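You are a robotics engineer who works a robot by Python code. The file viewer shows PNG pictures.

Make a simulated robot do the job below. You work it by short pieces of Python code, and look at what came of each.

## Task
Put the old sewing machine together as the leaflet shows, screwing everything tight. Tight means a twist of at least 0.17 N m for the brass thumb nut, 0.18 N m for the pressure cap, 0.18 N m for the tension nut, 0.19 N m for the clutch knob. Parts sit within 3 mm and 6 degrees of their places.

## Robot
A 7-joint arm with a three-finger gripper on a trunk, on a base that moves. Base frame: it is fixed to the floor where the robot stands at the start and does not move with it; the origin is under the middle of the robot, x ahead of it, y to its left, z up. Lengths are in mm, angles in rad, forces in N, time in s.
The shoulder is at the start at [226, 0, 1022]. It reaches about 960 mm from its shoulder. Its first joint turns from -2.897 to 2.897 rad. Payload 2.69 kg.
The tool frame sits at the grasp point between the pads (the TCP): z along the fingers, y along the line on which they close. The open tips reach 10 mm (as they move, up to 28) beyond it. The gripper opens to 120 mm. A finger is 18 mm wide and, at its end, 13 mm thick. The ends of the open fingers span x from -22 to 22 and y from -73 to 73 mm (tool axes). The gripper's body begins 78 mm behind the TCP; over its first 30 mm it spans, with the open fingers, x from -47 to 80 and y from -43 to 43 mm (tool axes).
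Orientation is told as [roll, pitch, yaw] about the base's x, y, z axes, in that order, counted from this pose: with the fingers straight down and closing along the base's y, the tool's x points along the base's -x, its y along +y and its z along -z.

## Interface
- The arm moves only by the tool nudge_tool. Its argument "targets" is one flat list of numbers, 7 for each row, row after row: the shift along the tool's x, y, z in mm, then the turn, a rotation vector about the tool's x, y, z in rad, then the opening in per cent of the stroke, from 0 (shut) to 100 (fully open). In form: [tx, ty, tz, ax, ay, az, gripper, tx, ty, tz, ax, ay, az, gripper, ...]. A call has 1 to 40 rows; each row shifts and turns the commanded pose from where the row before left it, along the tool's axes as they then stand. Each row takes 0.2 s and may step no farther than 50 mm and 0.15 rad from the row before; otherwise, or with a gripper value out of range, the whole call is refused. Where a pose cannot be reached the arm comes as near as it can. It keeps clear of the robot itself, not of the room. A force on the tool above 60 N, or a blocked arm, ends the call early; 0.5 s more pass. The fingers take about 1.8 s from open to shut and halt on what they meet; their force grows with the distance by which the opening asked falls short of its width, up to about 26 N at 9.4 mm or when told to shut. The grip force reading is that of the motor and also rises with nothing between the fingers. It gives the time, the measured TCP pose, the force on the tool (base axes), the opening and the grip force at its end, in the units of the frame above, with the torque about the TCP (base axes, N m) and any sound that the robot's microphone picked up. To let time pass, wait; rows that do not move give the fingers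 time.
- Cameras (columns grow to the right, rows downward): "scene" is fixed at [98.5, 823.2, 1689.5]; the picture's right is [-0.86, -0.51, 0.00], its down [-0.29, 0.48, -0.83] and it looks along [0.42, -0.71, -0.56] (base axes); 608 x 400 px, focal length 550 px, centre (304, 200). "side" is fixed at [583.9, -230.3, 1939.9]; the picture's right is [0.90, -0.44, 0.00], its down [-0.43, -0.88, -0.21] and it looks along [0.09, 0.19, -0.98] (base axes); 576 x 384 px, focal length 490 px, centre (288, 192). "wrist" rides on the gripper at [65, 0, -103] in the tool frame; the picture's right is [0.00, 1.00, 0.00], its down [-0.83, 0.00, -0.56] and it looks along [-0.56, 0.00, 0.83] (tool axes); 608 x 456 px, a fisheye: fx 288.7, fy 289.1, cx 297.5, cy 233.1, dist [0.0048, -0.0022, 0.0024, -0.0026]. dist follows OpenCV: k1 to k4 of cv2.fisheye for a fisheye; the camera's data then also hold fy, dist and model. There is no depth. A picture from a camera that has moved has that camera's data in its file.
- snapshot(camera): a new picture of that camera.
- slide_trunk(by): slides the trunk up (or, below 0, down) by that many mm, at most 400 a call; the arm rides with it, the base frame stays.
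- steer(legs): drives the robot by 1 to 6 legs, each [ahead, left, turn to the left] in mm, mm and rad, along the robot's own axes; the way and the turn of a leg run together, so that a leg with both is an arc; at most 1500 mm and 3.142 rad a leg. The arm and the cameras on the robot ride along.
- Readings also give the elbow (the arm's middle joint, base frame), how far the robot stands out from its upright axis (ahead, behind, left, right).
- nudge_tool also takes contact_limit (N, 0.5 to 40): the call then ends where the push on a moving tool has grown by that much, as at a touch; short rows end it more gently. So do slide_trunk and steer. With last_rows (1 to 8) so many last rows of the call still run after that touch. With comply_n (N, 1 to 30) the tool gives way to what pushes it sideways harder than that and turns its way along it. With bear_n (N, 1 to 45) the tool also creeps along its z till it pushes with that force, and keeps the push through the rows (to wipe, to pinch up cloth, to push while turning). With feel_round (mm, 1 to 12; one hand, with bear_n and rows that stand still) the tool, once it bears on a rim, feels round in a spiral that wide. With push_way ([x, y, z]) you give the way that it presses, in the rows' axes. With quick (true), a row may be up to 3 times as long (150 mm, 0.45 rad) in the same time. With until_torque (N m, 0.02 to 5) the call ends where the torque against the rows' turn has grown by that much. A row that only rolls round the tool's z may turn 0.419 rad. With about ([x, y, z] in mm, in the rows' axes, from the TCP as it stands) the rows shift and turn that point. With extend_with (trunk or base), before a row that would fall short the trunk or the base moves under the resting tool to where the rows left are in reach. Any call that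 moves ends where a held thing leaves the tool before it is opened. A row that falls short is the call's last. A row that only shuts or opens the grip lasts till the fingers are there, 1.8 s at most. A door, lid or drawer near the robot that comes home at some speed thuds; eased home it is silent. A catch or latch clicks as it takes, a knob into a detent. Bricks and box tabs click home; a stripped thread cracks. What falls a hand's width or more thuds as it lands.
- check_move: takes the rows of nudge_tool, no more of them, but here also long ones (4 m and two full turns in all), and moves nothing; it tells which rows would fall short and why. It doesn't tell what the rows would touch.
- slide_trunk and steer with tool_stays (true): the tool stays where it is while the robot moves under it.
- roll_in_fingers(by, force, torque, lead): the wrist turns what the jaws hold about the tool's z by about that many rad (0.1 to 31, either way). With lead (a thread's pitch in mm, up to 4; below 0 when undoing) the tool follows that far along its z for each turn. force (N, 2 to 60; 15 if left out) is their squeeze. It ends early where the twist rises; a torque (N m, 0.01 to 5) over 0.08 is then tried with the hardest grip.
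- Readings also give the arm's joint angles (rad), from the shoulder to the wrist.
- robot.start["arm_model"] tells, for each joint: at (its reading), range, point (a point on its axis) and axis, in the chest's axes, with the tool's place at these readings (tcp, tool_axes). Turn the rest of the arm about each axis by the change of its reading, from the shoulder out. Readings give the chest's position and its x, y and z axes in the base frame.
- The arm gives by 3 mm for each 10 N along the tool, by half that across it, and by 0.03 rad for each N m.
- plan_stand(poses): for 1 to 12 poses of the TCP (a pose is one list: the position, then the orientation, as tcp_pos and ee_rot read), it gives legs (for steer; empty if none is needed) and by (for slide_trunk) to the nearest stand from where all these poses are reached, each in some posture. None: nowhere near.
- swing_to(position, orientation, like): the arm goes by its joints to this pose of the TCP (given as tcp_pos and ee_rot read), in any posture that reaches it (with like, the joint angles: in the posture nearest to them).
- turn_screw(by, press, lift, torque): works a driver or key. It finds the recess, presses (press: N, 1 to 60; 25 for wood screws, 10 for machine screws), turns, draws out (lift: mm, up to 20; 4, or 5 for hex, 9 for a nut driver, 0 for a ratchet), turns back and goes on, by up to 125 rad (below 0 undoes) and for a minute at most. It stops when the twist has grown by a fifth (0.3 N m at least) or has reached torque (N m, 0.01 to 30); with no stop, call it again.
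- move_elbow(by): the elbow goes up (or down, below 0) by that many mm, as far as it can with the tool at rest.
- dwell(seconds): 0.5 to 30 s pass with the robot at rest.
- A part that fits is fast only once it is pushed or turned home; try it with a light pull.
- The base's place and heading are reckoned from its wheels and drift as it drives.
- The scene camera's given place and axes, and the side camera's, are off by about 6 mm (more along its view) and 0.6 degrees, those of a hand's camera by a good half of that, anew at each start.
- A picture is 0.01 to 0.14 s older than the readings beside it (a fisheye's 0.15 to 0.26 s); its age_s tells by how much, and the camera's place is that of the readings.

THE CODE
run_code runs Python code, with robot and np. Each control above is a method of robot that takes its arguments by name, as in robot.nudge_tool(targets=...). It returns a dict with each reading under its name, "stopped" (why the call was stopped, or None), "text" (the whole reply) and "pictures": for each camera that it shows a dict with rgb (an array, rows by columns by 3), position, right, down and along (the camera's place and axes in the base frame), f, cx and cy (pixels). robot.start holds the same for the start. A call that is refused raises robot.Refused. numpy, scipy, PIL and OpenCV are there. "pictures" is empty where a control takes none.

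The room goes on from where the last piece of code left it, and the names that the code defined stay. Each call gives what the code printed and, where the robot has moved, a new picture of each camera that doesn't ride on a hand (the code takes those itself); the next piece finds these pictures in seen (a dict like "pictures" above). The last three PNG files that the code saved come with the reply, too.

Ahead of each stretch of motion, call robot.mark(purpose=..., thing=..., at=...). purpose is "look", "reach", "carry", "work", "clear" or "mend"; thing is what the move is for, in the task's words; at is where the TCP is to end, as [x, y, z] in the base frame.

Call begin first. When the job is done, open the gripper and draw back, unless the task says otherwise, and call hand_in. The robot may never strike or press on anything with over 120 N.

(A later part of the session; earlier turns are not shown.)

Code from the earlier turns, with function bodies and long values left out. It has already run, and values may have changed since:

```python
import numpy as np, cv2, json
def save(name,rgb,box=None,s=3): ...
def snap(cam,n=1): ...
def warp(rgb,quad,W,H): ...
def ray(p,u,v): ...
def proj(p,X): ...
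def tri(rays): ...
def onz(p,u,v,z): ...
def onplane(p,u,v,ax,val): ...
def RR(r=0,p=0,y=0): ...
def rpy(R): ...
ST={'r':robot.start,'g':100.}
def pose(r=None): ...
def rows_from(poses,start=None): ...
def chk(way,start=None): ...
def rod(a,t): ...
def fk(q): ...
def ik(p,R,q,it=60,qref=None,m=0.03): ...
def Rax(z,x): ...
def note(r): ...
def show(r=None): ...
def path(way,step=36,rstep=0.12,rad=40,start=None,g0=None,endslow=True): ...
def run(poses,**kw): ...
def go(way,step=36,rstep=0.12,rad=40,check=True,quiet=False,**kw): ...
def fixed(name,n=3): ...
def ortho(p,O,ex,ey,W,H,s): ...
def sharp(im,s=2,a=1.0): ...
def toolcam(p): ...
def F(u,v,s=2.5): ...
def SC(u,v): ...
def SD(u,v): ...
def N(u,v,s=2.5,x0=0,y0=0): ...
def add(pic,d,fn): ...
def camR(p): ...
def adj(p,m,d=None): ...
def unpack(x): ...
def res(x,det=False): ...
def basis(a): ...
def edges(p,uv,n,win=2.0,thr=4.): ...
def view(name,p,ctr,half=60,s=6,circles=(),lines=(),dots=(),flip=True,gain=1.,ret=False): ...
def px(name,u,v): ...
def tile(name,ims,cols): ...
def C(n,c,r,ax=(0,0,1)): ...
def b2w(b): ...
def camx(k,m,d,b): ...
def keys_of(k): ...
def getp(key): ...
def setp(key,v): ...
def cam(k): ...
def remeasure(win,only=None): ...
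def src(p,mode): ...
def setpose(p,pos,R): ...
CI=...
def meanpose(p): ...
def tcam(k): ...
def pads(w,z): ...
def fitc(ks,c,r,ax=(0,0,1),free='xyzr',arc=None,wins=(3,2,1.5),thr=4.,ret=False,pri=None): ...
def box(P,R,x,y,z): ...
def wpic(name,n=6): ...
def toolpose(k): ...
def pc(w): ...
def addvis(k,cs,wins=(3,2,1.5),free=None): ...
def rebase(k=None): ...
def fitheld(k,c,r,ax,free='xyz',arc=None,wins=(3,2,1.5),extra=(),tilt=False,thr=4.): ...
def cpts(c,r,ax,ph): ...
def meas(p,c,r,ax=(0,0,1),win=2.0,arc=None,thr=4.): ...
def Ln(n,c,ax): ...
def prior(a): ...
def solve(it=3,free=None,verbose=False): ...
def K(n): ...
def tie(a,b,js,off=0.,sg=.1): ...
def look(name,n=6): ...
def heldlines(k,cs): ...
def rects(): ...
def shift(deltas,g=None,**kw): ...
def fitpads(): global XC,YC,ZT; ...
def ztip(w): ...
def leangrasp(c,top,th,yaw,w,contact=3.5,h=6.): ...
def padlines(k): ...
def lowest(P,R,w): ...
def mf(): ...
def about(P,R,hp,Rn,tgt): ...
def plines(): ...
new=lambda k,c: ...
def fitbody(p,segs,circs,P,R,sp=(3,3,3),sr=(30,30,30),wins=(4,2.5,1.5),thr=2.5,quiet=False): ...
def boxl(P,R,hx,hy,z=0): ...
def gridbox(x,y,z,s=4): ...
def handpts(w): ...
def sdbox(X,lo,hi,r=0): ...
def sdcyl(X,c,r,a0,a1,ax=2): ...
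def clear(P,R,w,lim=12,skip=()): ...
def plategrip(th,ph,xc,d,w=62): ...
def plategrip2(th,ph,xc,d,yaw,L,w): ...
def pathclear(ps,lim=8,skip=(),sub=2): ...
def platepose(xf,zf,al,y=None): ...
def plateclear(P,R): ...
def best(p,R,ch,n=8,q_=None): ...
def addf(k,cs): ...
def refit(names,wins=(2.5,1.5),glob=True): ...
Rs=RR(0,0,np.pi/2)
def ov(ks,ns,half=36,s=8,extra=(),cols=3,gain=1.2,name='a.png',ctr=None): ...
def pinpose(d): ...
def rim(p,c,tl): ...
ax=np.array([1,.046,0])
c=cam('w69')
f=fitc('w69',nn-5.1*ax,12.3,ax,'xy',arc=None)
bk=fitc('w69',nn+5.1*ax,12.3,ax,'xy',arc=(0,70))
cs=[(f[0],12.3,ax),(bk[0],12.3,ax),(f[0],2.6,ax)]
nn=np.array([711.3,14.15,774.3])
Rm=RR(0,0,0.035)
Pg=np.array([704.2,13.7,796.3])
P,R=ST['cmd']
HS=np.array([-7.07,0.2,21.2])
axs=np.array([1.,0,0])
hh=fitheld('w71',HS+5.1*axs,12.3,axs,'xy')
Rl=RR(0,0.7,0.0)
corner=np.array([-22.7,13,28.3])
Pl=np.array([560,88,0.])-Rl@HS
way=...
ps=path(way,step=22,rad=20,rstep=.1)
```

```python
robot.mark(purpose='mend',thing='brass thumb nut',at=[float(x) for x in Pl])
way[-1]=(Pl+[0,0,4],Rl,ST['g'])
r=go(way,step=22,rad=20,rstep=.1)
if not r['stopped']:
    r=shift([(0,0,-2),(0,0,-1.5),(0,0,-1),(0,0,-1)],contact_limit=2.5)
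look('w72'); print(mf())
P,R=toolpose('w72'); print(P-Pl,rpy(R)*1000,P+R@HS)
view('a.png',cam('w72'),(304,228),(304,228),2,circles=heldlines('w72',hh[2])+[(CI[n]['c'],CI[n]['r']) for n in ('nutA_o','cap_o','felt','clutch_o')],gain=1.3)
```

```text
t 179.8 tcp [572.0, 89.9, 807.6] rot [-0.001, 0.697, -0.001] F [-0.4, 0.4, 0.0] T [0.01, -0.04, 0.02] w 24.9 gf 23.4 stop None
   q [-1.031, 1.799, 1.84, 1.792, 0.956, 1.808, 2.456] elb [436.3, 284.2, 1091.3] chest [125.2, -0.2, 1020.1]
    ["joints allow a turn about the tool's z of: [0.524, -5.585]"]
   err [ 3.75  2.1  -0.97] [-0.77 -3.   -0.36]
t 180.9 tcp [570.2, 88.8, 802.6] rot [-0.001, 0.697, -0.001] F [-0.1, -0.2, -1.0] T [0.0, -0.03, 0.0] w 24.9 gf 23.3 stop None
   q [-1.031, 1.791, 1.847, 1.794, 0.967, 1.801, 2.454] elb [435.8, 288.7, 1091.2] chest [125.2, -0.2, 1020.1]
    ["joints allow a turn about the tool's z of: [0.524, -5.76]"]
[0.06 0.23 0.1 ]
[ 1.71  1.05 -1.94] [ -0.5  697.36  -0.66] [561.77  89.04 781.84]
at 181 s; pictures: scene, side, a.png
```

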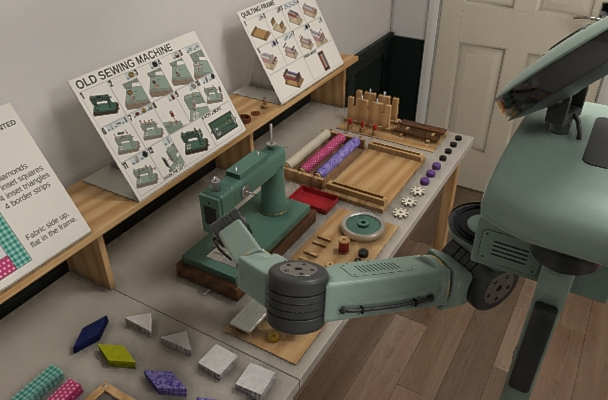

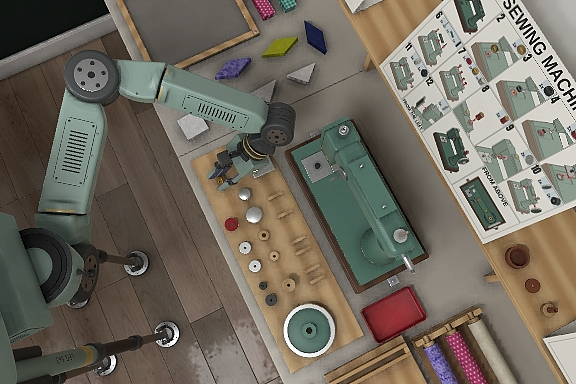

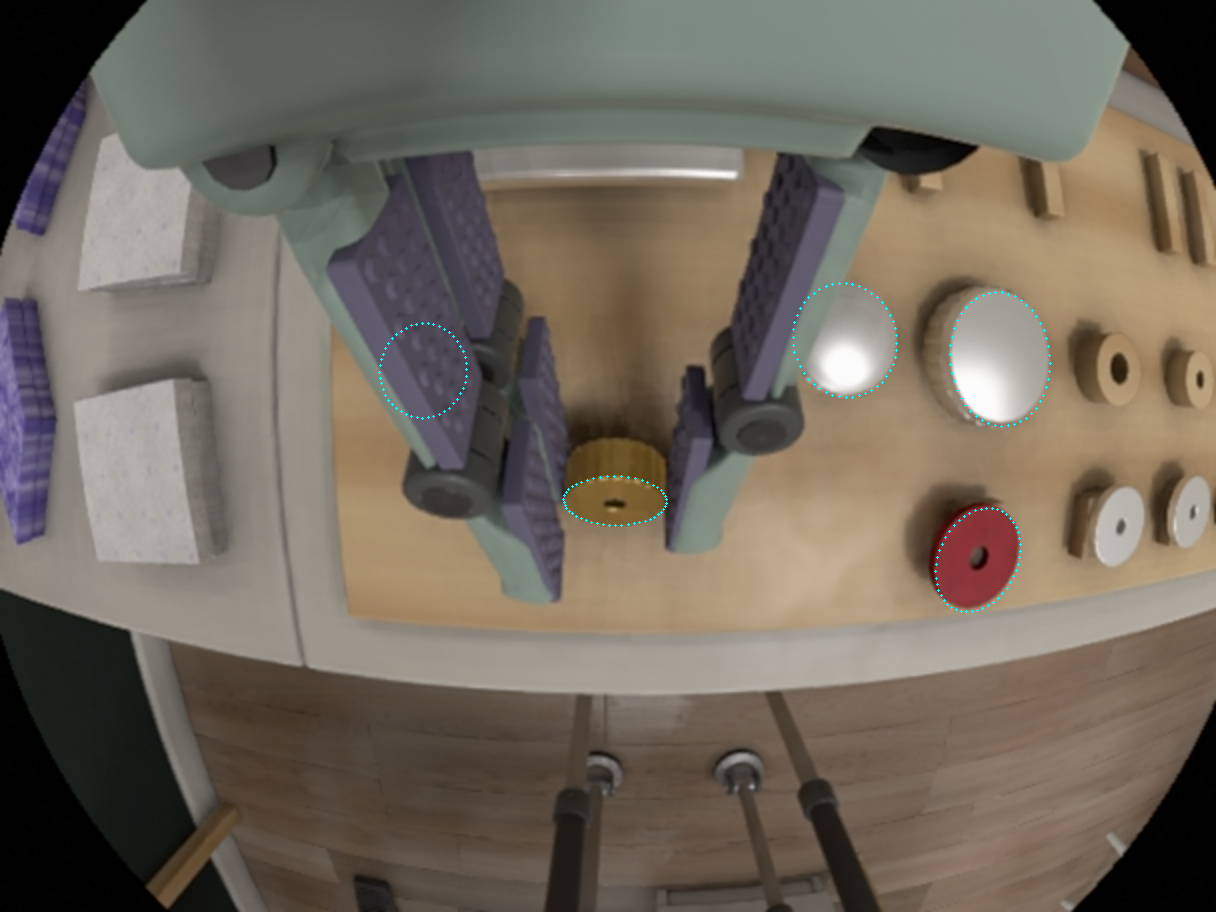

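```python
addvis('w72',['felt','disc1','disc2','clutch_o','sstand']); rebase('w72'); P,R=ST['cmd']; print(P+R@HS)
r=shift([(0,0,0,pc(32))])
look('w73'); addvis('w73',['felt','disc1','disc2','clutch_o','sstand'])
view('a.png',cam('w73'),(304,228),(304,228),2,circles=[([570,89,777.3],12.26)],gain=1.3)
```

```text
w72 d [-0.52  0.06  0.82  0.25  2.07  1.05] [('felt', 69, 0.07), ('disc1', 48, 0.14), ('disc2', 37, 0.16), ('clutch_o', 88, 0.38), ('sstand', 43, 0.24)]
[560.96  89.11 782.71]
t 182.0 tcp [570.3, 88.7, 802.6] rot [-0.001, 0.697, -0.001] F [-0.2, -1.0, 1.3] T [-0.01, 0.05, -0.01] w 31.8 gf 0.1 stop None
   q [-1.031, 1.791, 1.847, 1.794, 0.967, 1.801, 2.454] elb [435.8, 288.7, 1091.2] chest [125.2, -0.2, 1020.1]
    ['mean force: [-0.09, -0.14, 0.01]', "joints allow a turn about the tool's z of: [0.524, -5.76]"]
w73 d [-0.51  0.03  0.79  0.24  2.13  0.92] [('felt', 69, 0.09), ('disc1', 48, 0.14), ('disc2', 37, 0.17), ('clutch_o', 88, 0.4), ('sstand', 43, 0.22)]
at 183 s; pictures: scene, side, a.png
```

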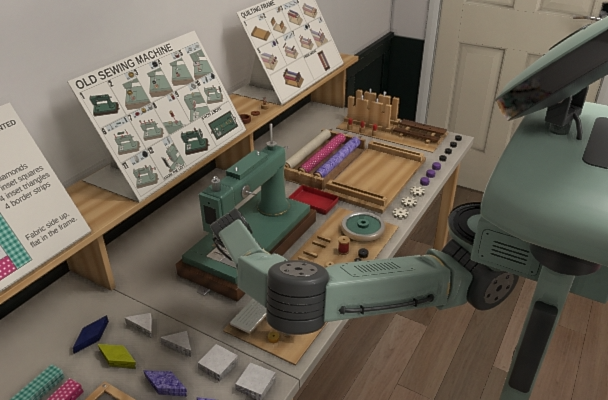

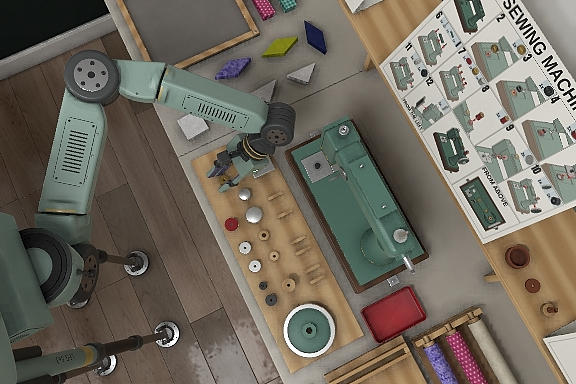

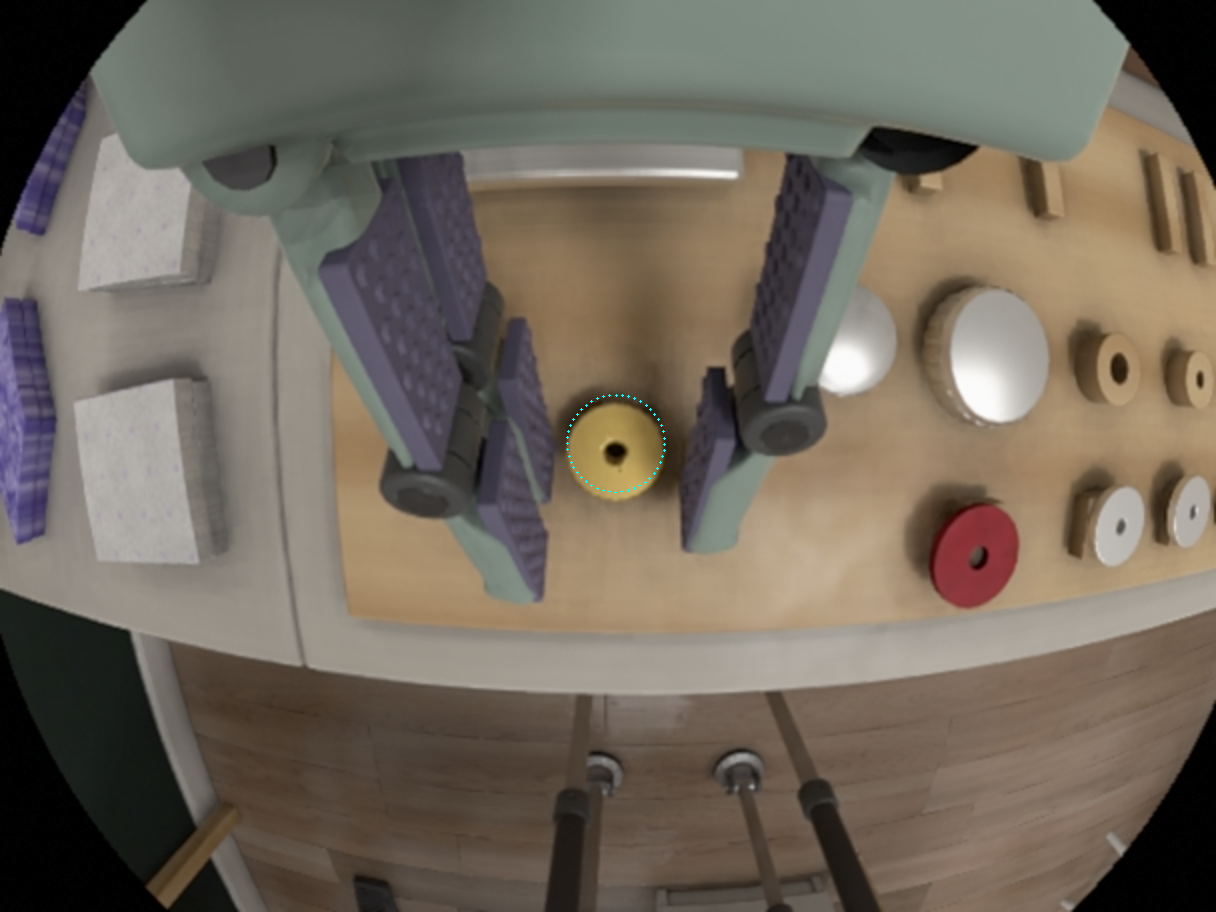

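```python
nc=fitc('w73',[568,89,777.25],12.26,(0,0,1),'xy',wins=(5,3,2,1.5))[0]; print(fitc('w73',nc,12.26,(0,0,1),'xyz'))
C('nutC',nc,12.26); addf('w73',['nutC']); remeasure(1.5,lambda k,c:c=='nutC')
rebase('w73'); P,R=ST['cmd']; Rn=RR(0,0,0.0); Pg=nc-Rn@np.array([XC+.2,0.6,19.0]); print(Pg)
ps=[]
for t in (.12,.32,.55,.76,.92,1.):
    Rt=RR(0,0.697*(1-t),0); p=P+(Pg-P)*t; p[2]=767.1+1.3+3*min(1,t*4)+22.7*np.sin(.697*(1-t))+28.3*np.cos(.697*(1-t))
    ps.append((p,Rt,pc(36)))
print([p[0] for p in ps],pathclear(ps,4))
r=run(ps); show(r)
look('w74'); addvis('w74',['nutC','felt','clutch_o'])
P,R=toolpose('w74'); print(P-Pg,rpy(R)*1000,R.T@(nc-P))
view('a.png',cam('w74'),(304,228),(304,228),2,circles=[(nc,12.26)],gain=1.3)
```

```text
circle [567.88  89.07 777.25] r 12.26 n 72 mad 0.32
  circle [567.67  89.11 775.18] r 12.26 n 71 mad 0.10
(array([567.67,  89.11, 775.18]), 12.26)
[567.39  88.47 796.25]
[array([568.98,  88.84, 806.05]), array([568.62,  88.76, 806.94]), array([568.2 ,  88.66, 805.32]), array([567.82,  88.57, 803.08]), array([567.53,  88.5 , 800.92]), array([567.39,  88.47, 799.7 ])] [(0, (0.5, 'f2tip', 'board')), (0, (1.9, 'f2tip', 'board')), (1, (2.6, 'f2tip', 'board')), (1, (3.4, 'f2tip', 'board')), (2, (3.3, 'f2tip', 'board')), (2, (3.4, 'f2tip', 'board')), (3, (3.3, 'f2tip', 'board')), (3, (3.3, 'f2tip', 'board')), (4, (3.3, 'f2tip', 'board')), (4, (3.3, 'f2tip', 'board')), (5, (3.3, 'f2tip', 'board')), (5, (3.3, 'f1tip', 'board'))]
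Traceback (most recent call last):
  File "code124", line 9, in <module>
    r=run(ps); show(r)
  File "code6", line 37, in run
    r=note(robot.nudge_tool(targets=rows_from(ch),**kw))
           ~~~~~~~~~~~~~~~~^^^^^^^^^^^^^^^^^^^^^^^^^^^^
Refused: row 3 steps farther than a row can; nothing moved
at 183 s; pictures: scene, side
```

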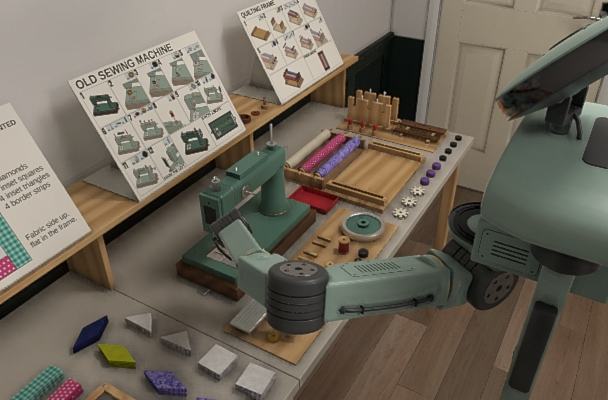

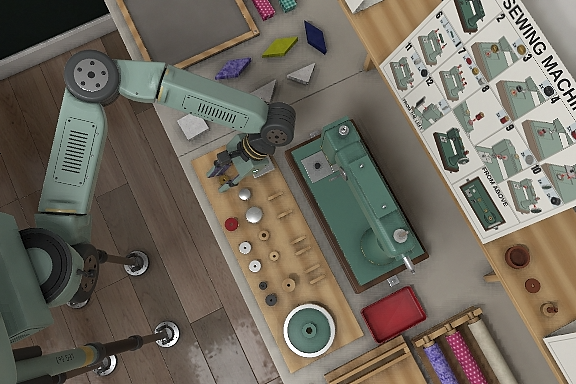

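```python
CI['nutC']['r']=12.12
ps=[]
for t in (.08,.22,.39,.56,.72,.86,.96,1.):
    Rt=RR(0,0.697*(1-t),0); p=P+(Pg-P)*t; p[2]=767.1+1.3+5*min(1,t*8)+22.7*np.sin(.697*(1-t))+28.3*np.cos(.697*(1-t))
    ps.append((p,Rt,pc(36)))
r=run(ps); show(r)
look('w74'); addvis('w74',['nutC','felt','clutch_o'])
P,R=toolpose('w74'); print(P-Pg,rpy(R)*1000,R.T@(nc-P))
view('a.png',cam('w74'),(304,228),(304,228),2,circles=[(nc,12.26)],gain=1.3)
```

```text
t 184.6 tcp [567.9, 87.4, 802.1] rot [-0.004, -0.009, -0.001] F [1.0, 0.3, 0.1] T [-0.04, 0.0, 0.03] w 35.8 gf 0.1 stop None
   q [-1.408, 1.89, 1.656, 2.32, 1.393, 1.286, 2.271] elb [315.7, 332.2, 1132.0] chest [125.3, -0.2, 1020.3]
    ["joints allow a turn about the tool's z of: [0.698, -1.396]"]
w74 d [ 0.07  0.29  0.06 -0.7   1.77 -0.2 ] [('nutC', 70, 0.31), ('felt', 76, 0.12), ('clutch_o', 76, 0.22)]
[ 0.34 -0.72  6.04] [-4.58 -4.14 -1.19] [-0.04  1.43 25.03]
at 185 s; pictures: scene, side, a.png
```

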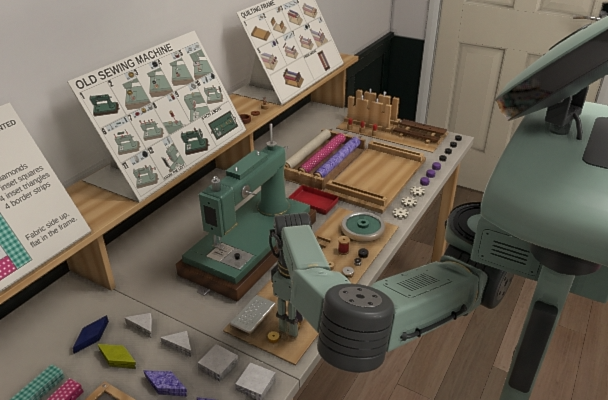

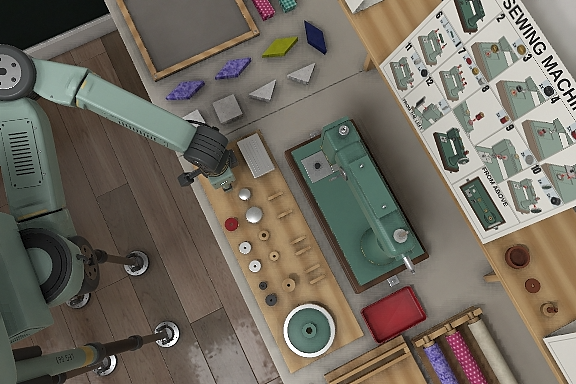

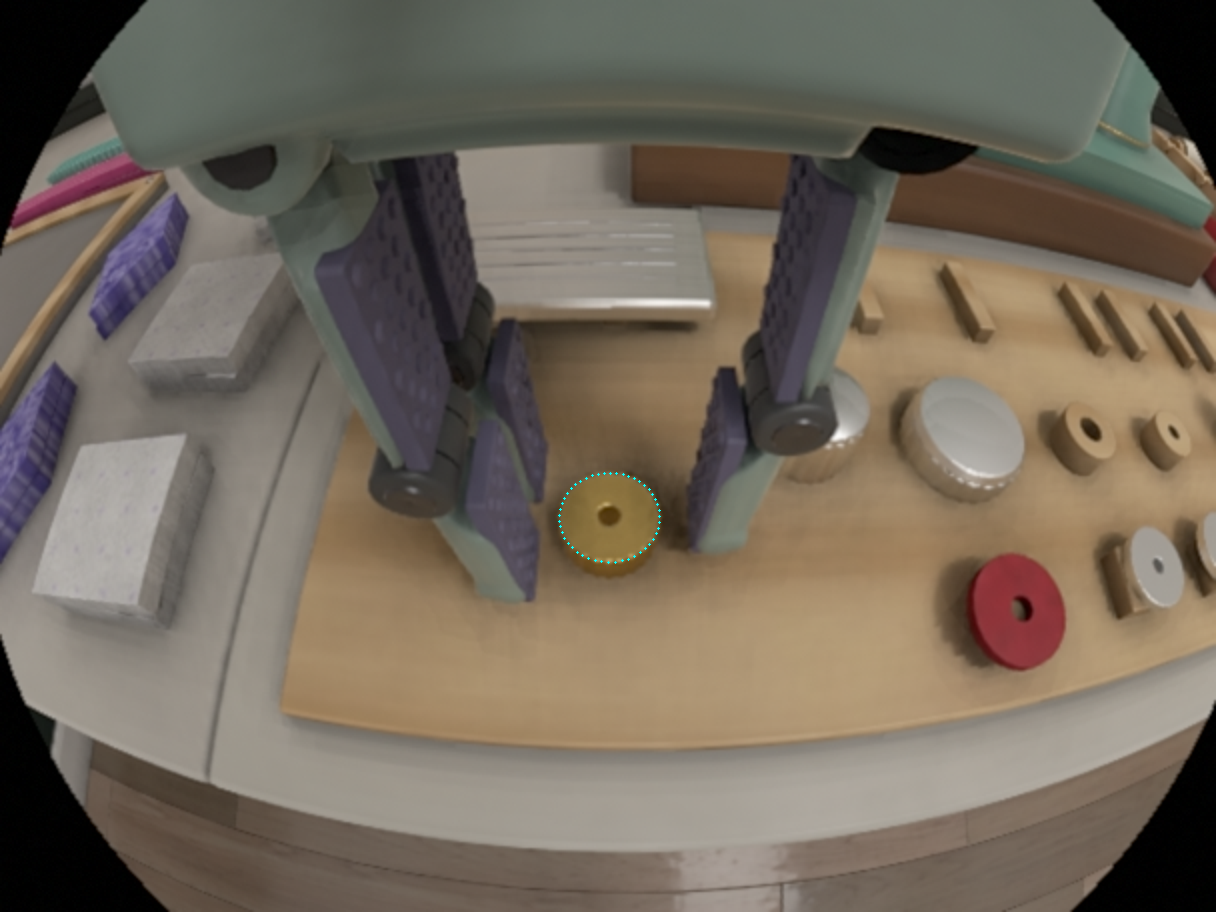

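```python
addvis('w74',['disc1','sstand']); rebase('w74'); P,R=ST['cmd']; print(P-Pg)
r=run([(P+(Pg-P)*.6,Rn,pc(33)),(Pg-[0,0,.3],Rn,pc(30))],contact_limit=3); show(r)
r=shift([(0,0,0,pc(14))])
look('w75'); print(mf()); addvis('w75',['felt','clutch_o','disc1','sstand'])
P,R=toolpose('w75'); print(P-Pg,rpy(R)*1000,R.T@(nc-P))
hn=fitheld('w75',R.T@(nc-P),12.2,(0,0,1),'xy',arc=[(0,55),(180,55)],extra=[(0,2.6,None)])
view('a.png',tcam('w75'),hn[0],(60,60),7,circles=hn[2],gain=1.4)
```

```text
w74 d [0.09 0.04 0.21 0.99 2.25 0.06] [('nutC', 70, 0.33), ('felt', 76, 0.12), ('clutch_o', 76, 0.23), ('disc1', 50, 0.29), ('sstand', 37, 0.31)]
[ 0.32 -0.78  6.16]
t 185.9 tcp [569.5, 89.3, 795.5] rot [0.005, -0.002, -0.002] F [0.9, 0.2, -0.3] T [0.0, -0.02, -0.01] w 30.1 gf 0.0 stop None
   q [-1.398, 1.885, 1.677, 2.318, 1.407, 1.285, 2.264] elb [318.8, 330.7, 1127.7] chest [125.1, -0.2, 1020.3]
    ["joints allow a turn about the tool's z of: [0.698, -1.571]"]
t 186.6 tcp [569.6, 89.2, 795.4] rot [0.005, -0.002, -0.002] F [0.6, 0.3, -0.8] T [0.02, -0.03, 0.01] w 23.1 gf 22.9 stop None
   q [-1.398, 1.885, 1.677, 2.318, 1.408, 1.285, 2.264] elb [318.8, 331.6, 1128.6] chest [125.2, -0.2, 1020.3]
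    ['mean force: [-0.05, -0.18, 0.11]', "joints allow a turn about the tool's z of: [0.698, -1.571]"]
[ 0.17 -0.17  0.28]
w75 d [-1.55 -0.59  0.54  0.45  3.8   1.13] [('felt', 78, 0.1), ('clutch_o', 78, 0.22), ('disc1', 50, 0.26), ('sstand', 36, 0.27)]
[ 0.05  0.03 -0.45] [ 5.16  2.27 -1.22] [-0.48  0.47 18.56]
  held [-0.68  0.76 18.56] r 12.20 axis [  0.   0. 100.] n 60 mad 0.35
at 187 s; pictures: scene, side, a.png
```

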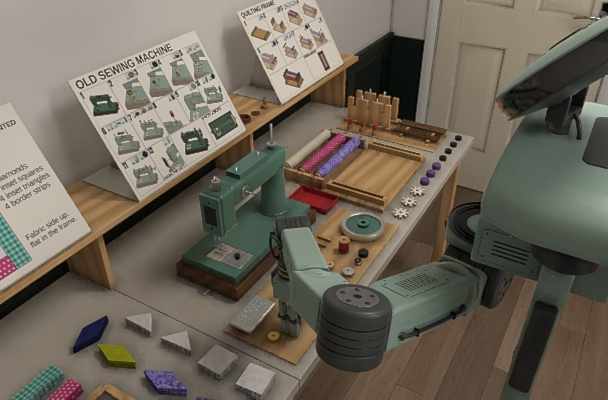

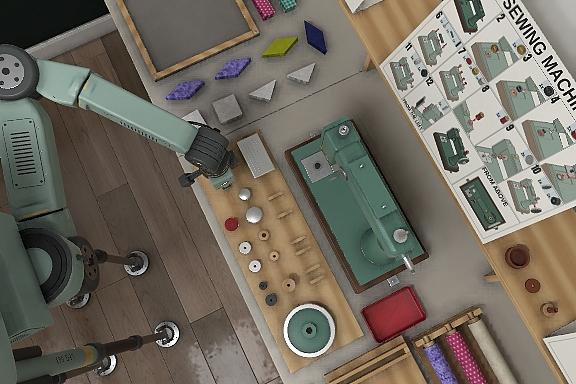

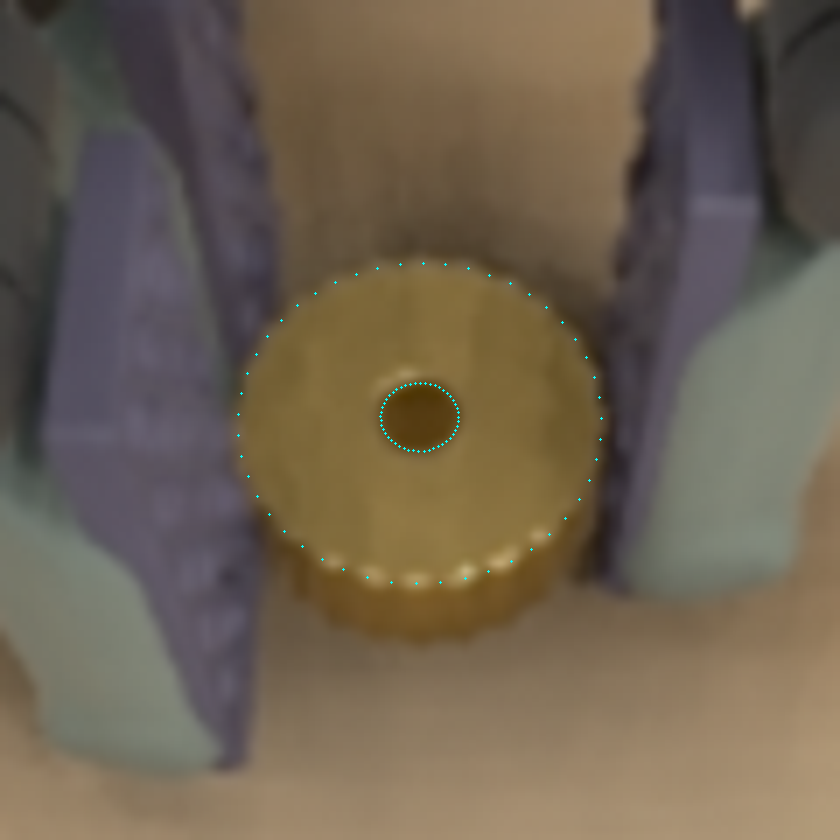

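```python
HN=hn[0].copy(); s2=CI['st2']['c'].copy()
rebase('w75'); P,R=ST['cmd']
Pt=s2+[0,0,7]-Rs@(HN+[0,0,10.2]); print(Pt)
way=[(P+[3,-2,40],R,ST['g']),(np.array([625,5,900.]),RR(0,0,.55),ST['g']),(np.array([700,-95,1068.]),RR(0,0,1.25),ST['g']),(Pt+[-25,8,8],Rs,ST['g']),(Pt,Rs,ST['g'])]
print(pathclear(path(way,step=28),8))
robot.mark(purpose='carry',thing='brass thumb nut',at=[float(x) for x in Pt-[0,0,8]])
r=go(way,step=28)
look('w76'); print(mf())
view('a.png',cam('w76'),(304,228),(304,228),3,circles=[(CI[n]['c'],CI[n]['r']) for n in ('st1','st2','pin2','felt','disc1','disc2','spool_o','hub_o')]+heldlines('w76',hn[2]),gain=1.2)
```

```text
[ 823.79 -161.54 1060.82]
[]
t 191.6 tcp [822.5, -160.2, 1061.7] rot [-0.003, 0.002, 1.575] F [0.4, 0.2, -0.1] T [0.0, -0.02, 0.02] w 23.1 gf 22.8 stop None
   q [-0.243, 2.037, 1.553, 0.915, 1.203, 1.859, 0.836] elb [544.3, 45.8, 1182.0] chest [125.2, -0.2, 1019.9]
    ["joints allow a turn about the tool's z of: [2.094, -3.84]"]
   err [-1.29  1.34  0.88] [-1.99 -3.    4.21]
[ 0.31  0.25 -0.2 ]
at 192 s; pictures: scene, side, a.png
```

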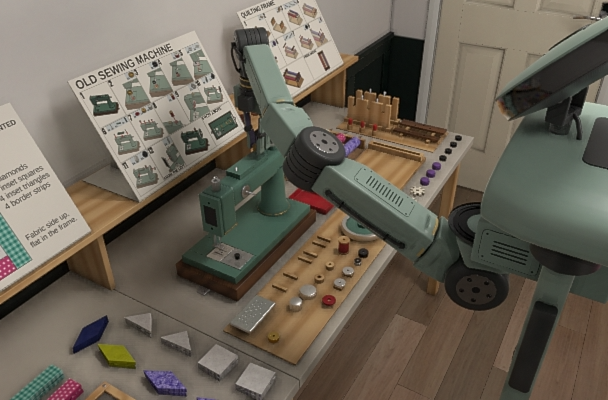

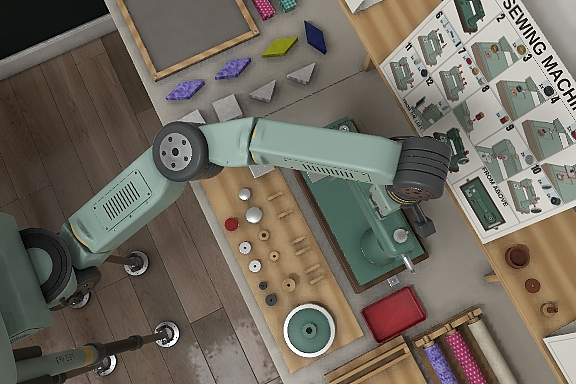

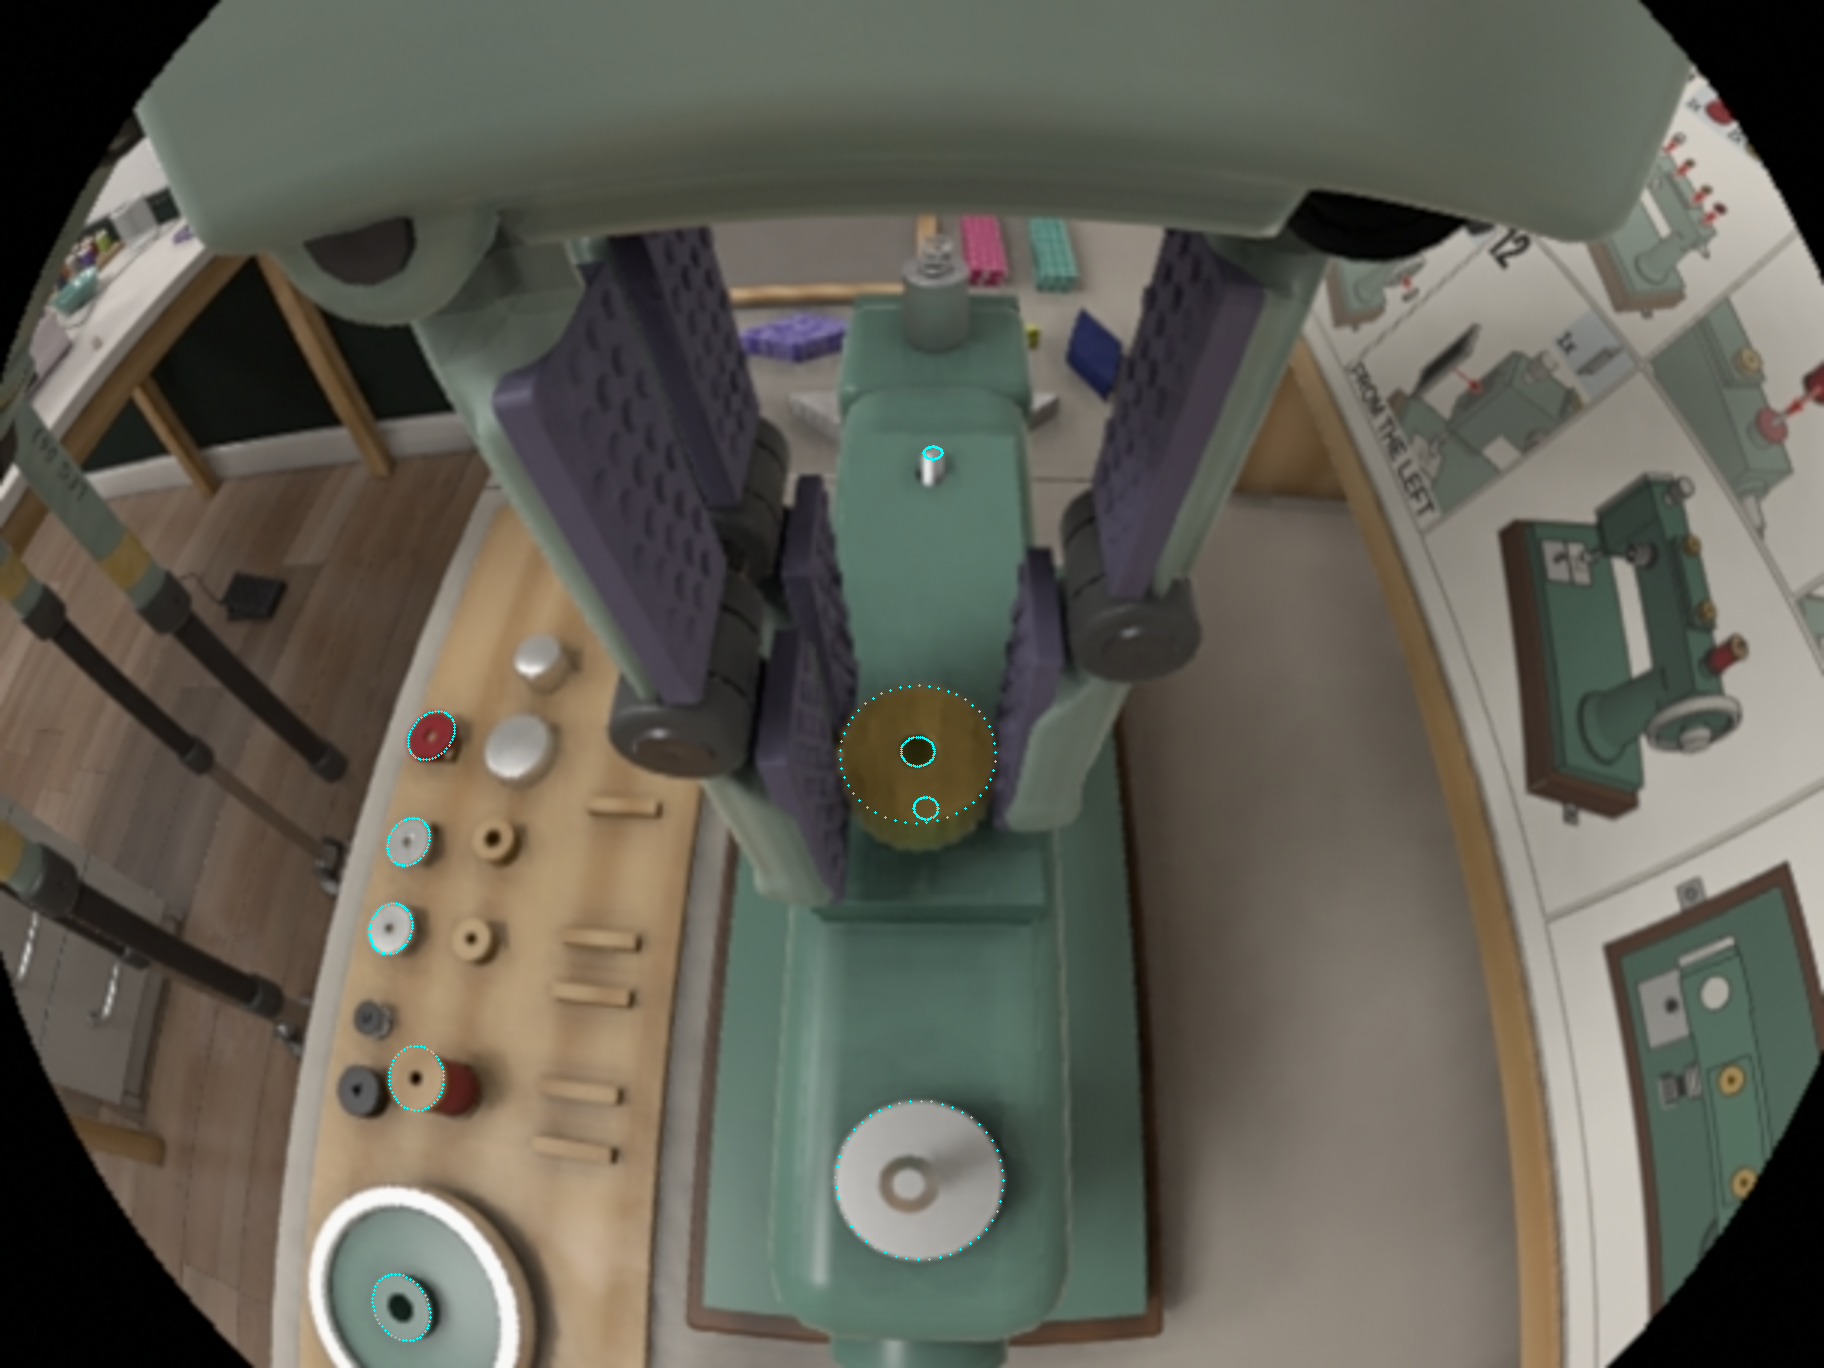

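```python
TOPF=['pin2','felt','disc1','disc2','spool_o','hub_o','hub_h']
addvis('w76',TOPF+['st1',('bush_o',(0,70))]); sd=solve(2); s2=CI['st2']['c'].copy()
hn=fitheld('w76',HN,12.2,(0,0,1),'xy',arc=[(0,55),(180,55)],extra=[(0,2.6,None)]); HN=hn[0].copy(); HB=HN+[0,0,10.2]
rebase('w76'); P,R=ST['cmd']; print(P+R@HB-s2,rpy(R)*1000)
Pt=s2+[0,0,2]-Rs@HB
r=run([(P+(Pt-P)*[1,1,.6],Rs,ST['g']),(Pt,Rs,ST['g'])],contact_limit=3); show(r)
look('w77'); addvis('w77',TOPF+['st1',('bush_o',(0,70))])
P,R=toolpose('w77'); print(P+R@HB-s2,rpy(R)*1000)
```

```text
w76 d [ 0.09 -0.01  0.12  0.24 -0.24 -0.44] [('pin2', 81, 0.07), ('felt', 23, 0.11), ('disc1', 22, 0.2), ('disc2', 23, 0.14), ('spool_o', 27, 0.23), ('hub_o', 30, 0.11), ('hub_h', 13, 0.18), ('st1', 10, 0.49), ('bush_o', 10, 0.18)]
  held [-0.27  0.71 18.56] r 12.20 axis [  0.   0. 100.] n 55 mad 0.24
[-1.11  1.16  8.81] [  -3.02    1.83 1574.05]
t 192.8 tcp [824.2, -161.4, 1054.5] rot [-0.004, 0.001, 1.564] F [0.4, 0.5, -0.3] T [-0.03, -0.02, -0.01] w 23.1 gf 23.0 stop None
   q [-0.246, 2.028, 1.553, 0.927, 1.206, 1.848, 0.84] elb [549.8, 44.5, 1179.9] chest [125.2, -0.2, 1019.9]
    ["joints allow a turn about the tool's z of: [2.094, -3.84]"]
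w77 d [-0.38  0.09  0.78 -0.4   0.6   1.44] [('pin2', 85, 0.08), ('felt', 23, 0.13), ('disc1', 22, 0.12), ('disc2', 23, 0.16), ('spool_o', 30, 0.25), ('hub_o', 31, 0.14), ('hub_h', 13, 0.17), ('st1', 9, 0.77), ('bush_o', 10, 0.21)]
[-0.2   0.02  2.3 ] [  -2.77    1.72 1565.05]
at 193 s; pictures: scene, side
```

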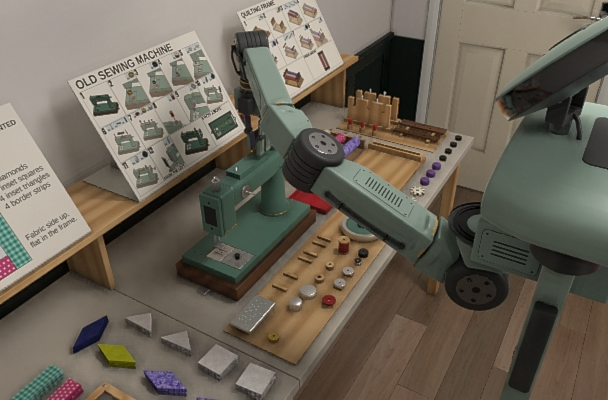

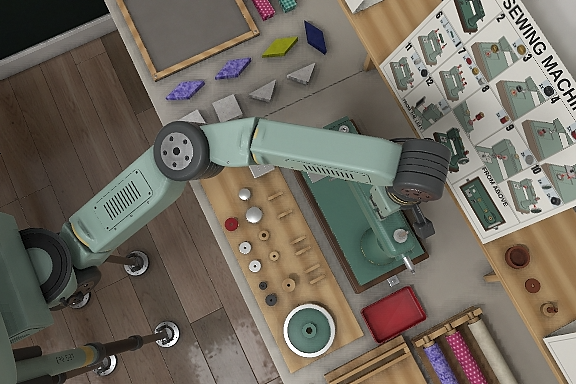

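```python
rebase('w77')
r=shift([(.1,0,-1.5),(0,0,-1.5),(0,0,-1),(0,0,-1),(0,0,-1),(0,0,-1),(0,0,-1),(0,0,-1)],contact_limit=3.5)
look('w78'); print(mf()); addvis('w78',TOPF+['st1',('bush_o',(0,70))])
P,R=toolpose('w78'); print(P+R@HB-s2,rpy(R)*1000)
hn2=fitheld('w78',HN,12.2,(0,0,1),'xy',arc=[(0,55),(180,55)],extra=[(0,2.6,None)])
view('a.png',tcam('w78'),hn[0],(60,60),7,circles=hn[2],gain=1.6)
```

```text
t 195.1 tcp [824.5, -161.7, 1047.8] rot [-0.004, 0.001, 1.563] F [0.8, 0.5, 1.9] T [-0.01, -0.03, -0.01] w 23.1 gf 23.1 stop None
   q [-0.257, 2.019, 1.555, 0.951, 1.208, 1.834, 0.829] elb [551.8, 48.2, 1174.4] chest [125.1, -0.2, 1019.9]
    ["joints allow a turn about the tool's z of: [2.094, -3.84]"]
[ 0.32 -0.4   1.8 ]
w78 d [-0.62  0.51  0.   -0.7   0.29  1.25] [('pin2', 90, 0.07), ('felt', 22, 0.1), ('disc1', 22, 0.15), ('disc2', 23, 0.14), ('spool_o', 27, 0.21), ('hub_o', 31, 0.14), ('hub_h', 14, 0.18), ('st1', 10, 0.81), ('bush_o', 10, 0.31)]
[-0.1   0.33 -5.74] [  -2.87    1.67 1564.92]
  held [-0.37  0.74 18.56] r 12.20 axis [  0.   0. 100.] n 59 mad 0.23
at 196 s; pictures: scene, side, a.png
```

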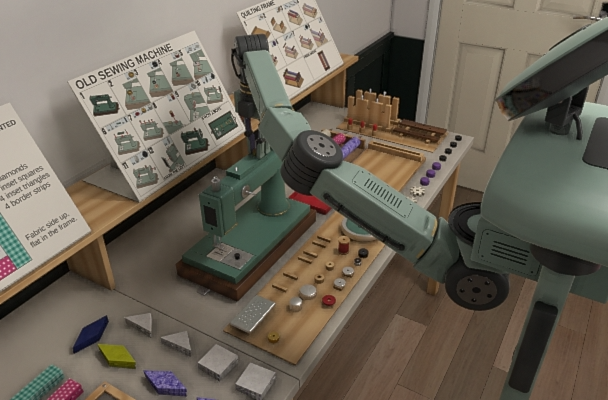

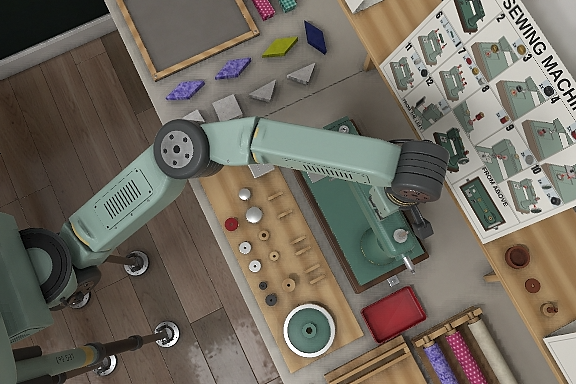

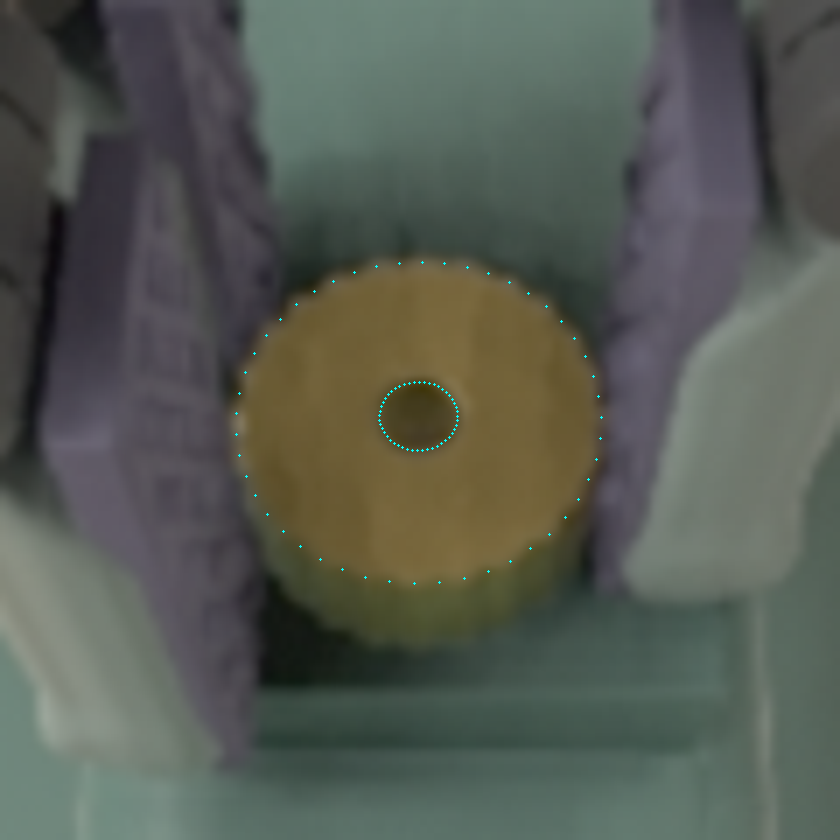

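```python
robot.mark(purpose='work',thing='brass thumb nut',at=[float(x) for x in P-[0,0,1]])
r=note(robot.roll_in_fingers(by=9.5,force=18,torque=0.25,lead=0.8)); print(r['text'])
ST['cmd']=pose(r); ST['g']=pc(r['gripper_width'])
look('w79')
view('a.png',cam('w79'),(304,228),(304,228),2,circles=[(CI[n]['c'],CI[n]['r']) for n in ('st1','pin2','felt','disc1','disc2','spool_o','hub_o')]+[(s2+[0,0,3.5],12.2)],gain=1.3)
```

```text
time_s: 229.9
tcp_pos: [824.3, -162.0, 1047.8]
ee_rot: [-0.003, 0.0, 1.485]
force: [1.5, 0.6, 0.6]
mean force: [-0.22, 0.07, -0.05]
torque: [-0.02, -0.01, 0.01]
gripper_width: 36.8
grasp_force: 0.0
joint angles: [-0.253, 1.977, 1.477, 0.951, 1.283, 1.874, 0.894]
elbow: [553.7, 50.3, 1162.7]
trunk travel left (down, up): [-596.0, 17.0]
robot x, y, heading: [-1.8, -1.4, -0.002]
stands out: [875.0, 306.0, 306.0, 306.0]
chest position: [125.2, -0.2, 1019.9]
chest axes: [[1.0, 0.0, 0.0], [0.0, 1.0, 0.0], [0.0, 0.0, 1.0]]
fingers rolled: 9.495
strokes: 5
at 230 s; pictures: scene, side, a.png
```

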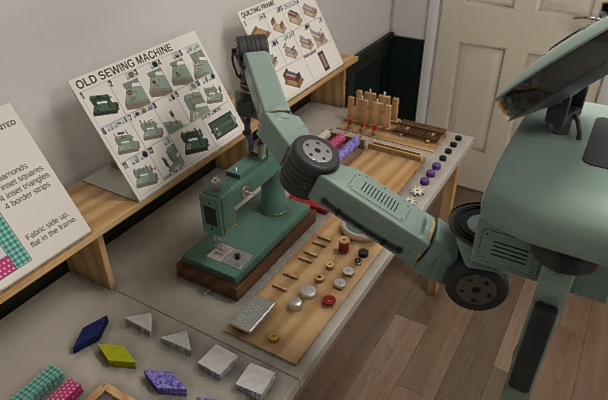

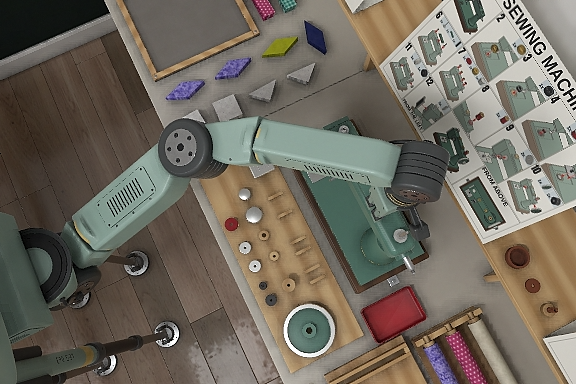

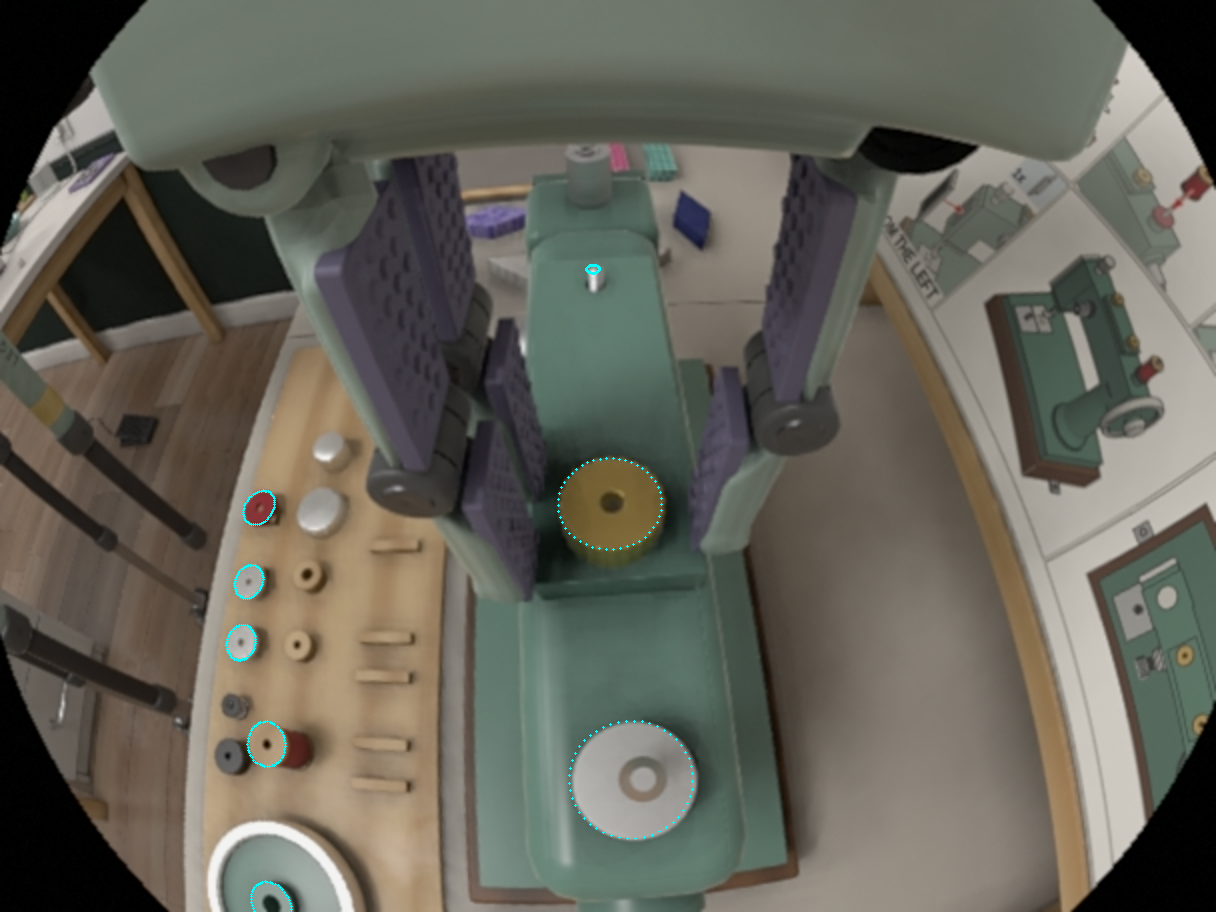

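```python
addvis('w79',TOPF+['st1'])
for k in ('w78','w79'):
    print(k,toolpose(k)[0])
    f=fitc(k,s2+[0,0,4],12.2,(0,0,1),'xz',arc=[(0,55),(180,55)]); f2=fitc(k,f[0],2.6,(0,0,1),'xz'); f3=fitc(k,s2+[0,0,4],12.2,(0,0,1),'xyz',arc=None if k=='w79' else [(0,55),(180,55)])
print(s2)
cs=[(s2+[0,0,4],12.2),(s2+[0,0,-6.2],12.2),(s2,2)]
tile('a.png',[view('x',cam(k),s2,(42,46),10,circles=c_,gain=1.6,ret=True) for k in ('w78','w79') for c_ in (cs,)],2)
fixed('f79'); tile('b.png',[view('x',cam(k),s2,(20,20),20,gain=1.3,ret=True) for k in ('f79_scene','f79_side')],2)
```

```text
w79 d [-0.84  0.3   0.1   0.44 -0.65  1.24] [('pin2', 90, 0.08), ('felt', 24, 0.23), ('disc1', 22, 0.18), ('disc2', 23, 0.11), ('spool_o', 29, 0.27), ('hub_o', 16, 0.13), ('hub_h', 7, 0.11), ('st1', 11, 0.63)]
w78 [ 823.67 -160.82 1047.57]
  circle [ 823.01 -160.92 1029.82] r 12.20 n 45 mad 0.25
  circle [ 823.   -160.92 1029.73] r 2.60 n 15 mad 0.25
  circle [ 823.03 -160.83 1029.68] r 12.20 n 45 mad 0.26
w79 [ 823.33 -161.2  1047.9 ]
  circle [ 822.66 -160.92 1028.86] r 12.20 n 44 mad 0.34
  circle [ 822.7  -160.92 1028.61] r 2.60 n 15 mad 0.27
  circle [ 822.66 -161.85 1030.55] r 12.20 n 74 mad 0.22
[ 823.15 -160.92 1024.55]
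at 230 s; pictures: a.png, b.png
```

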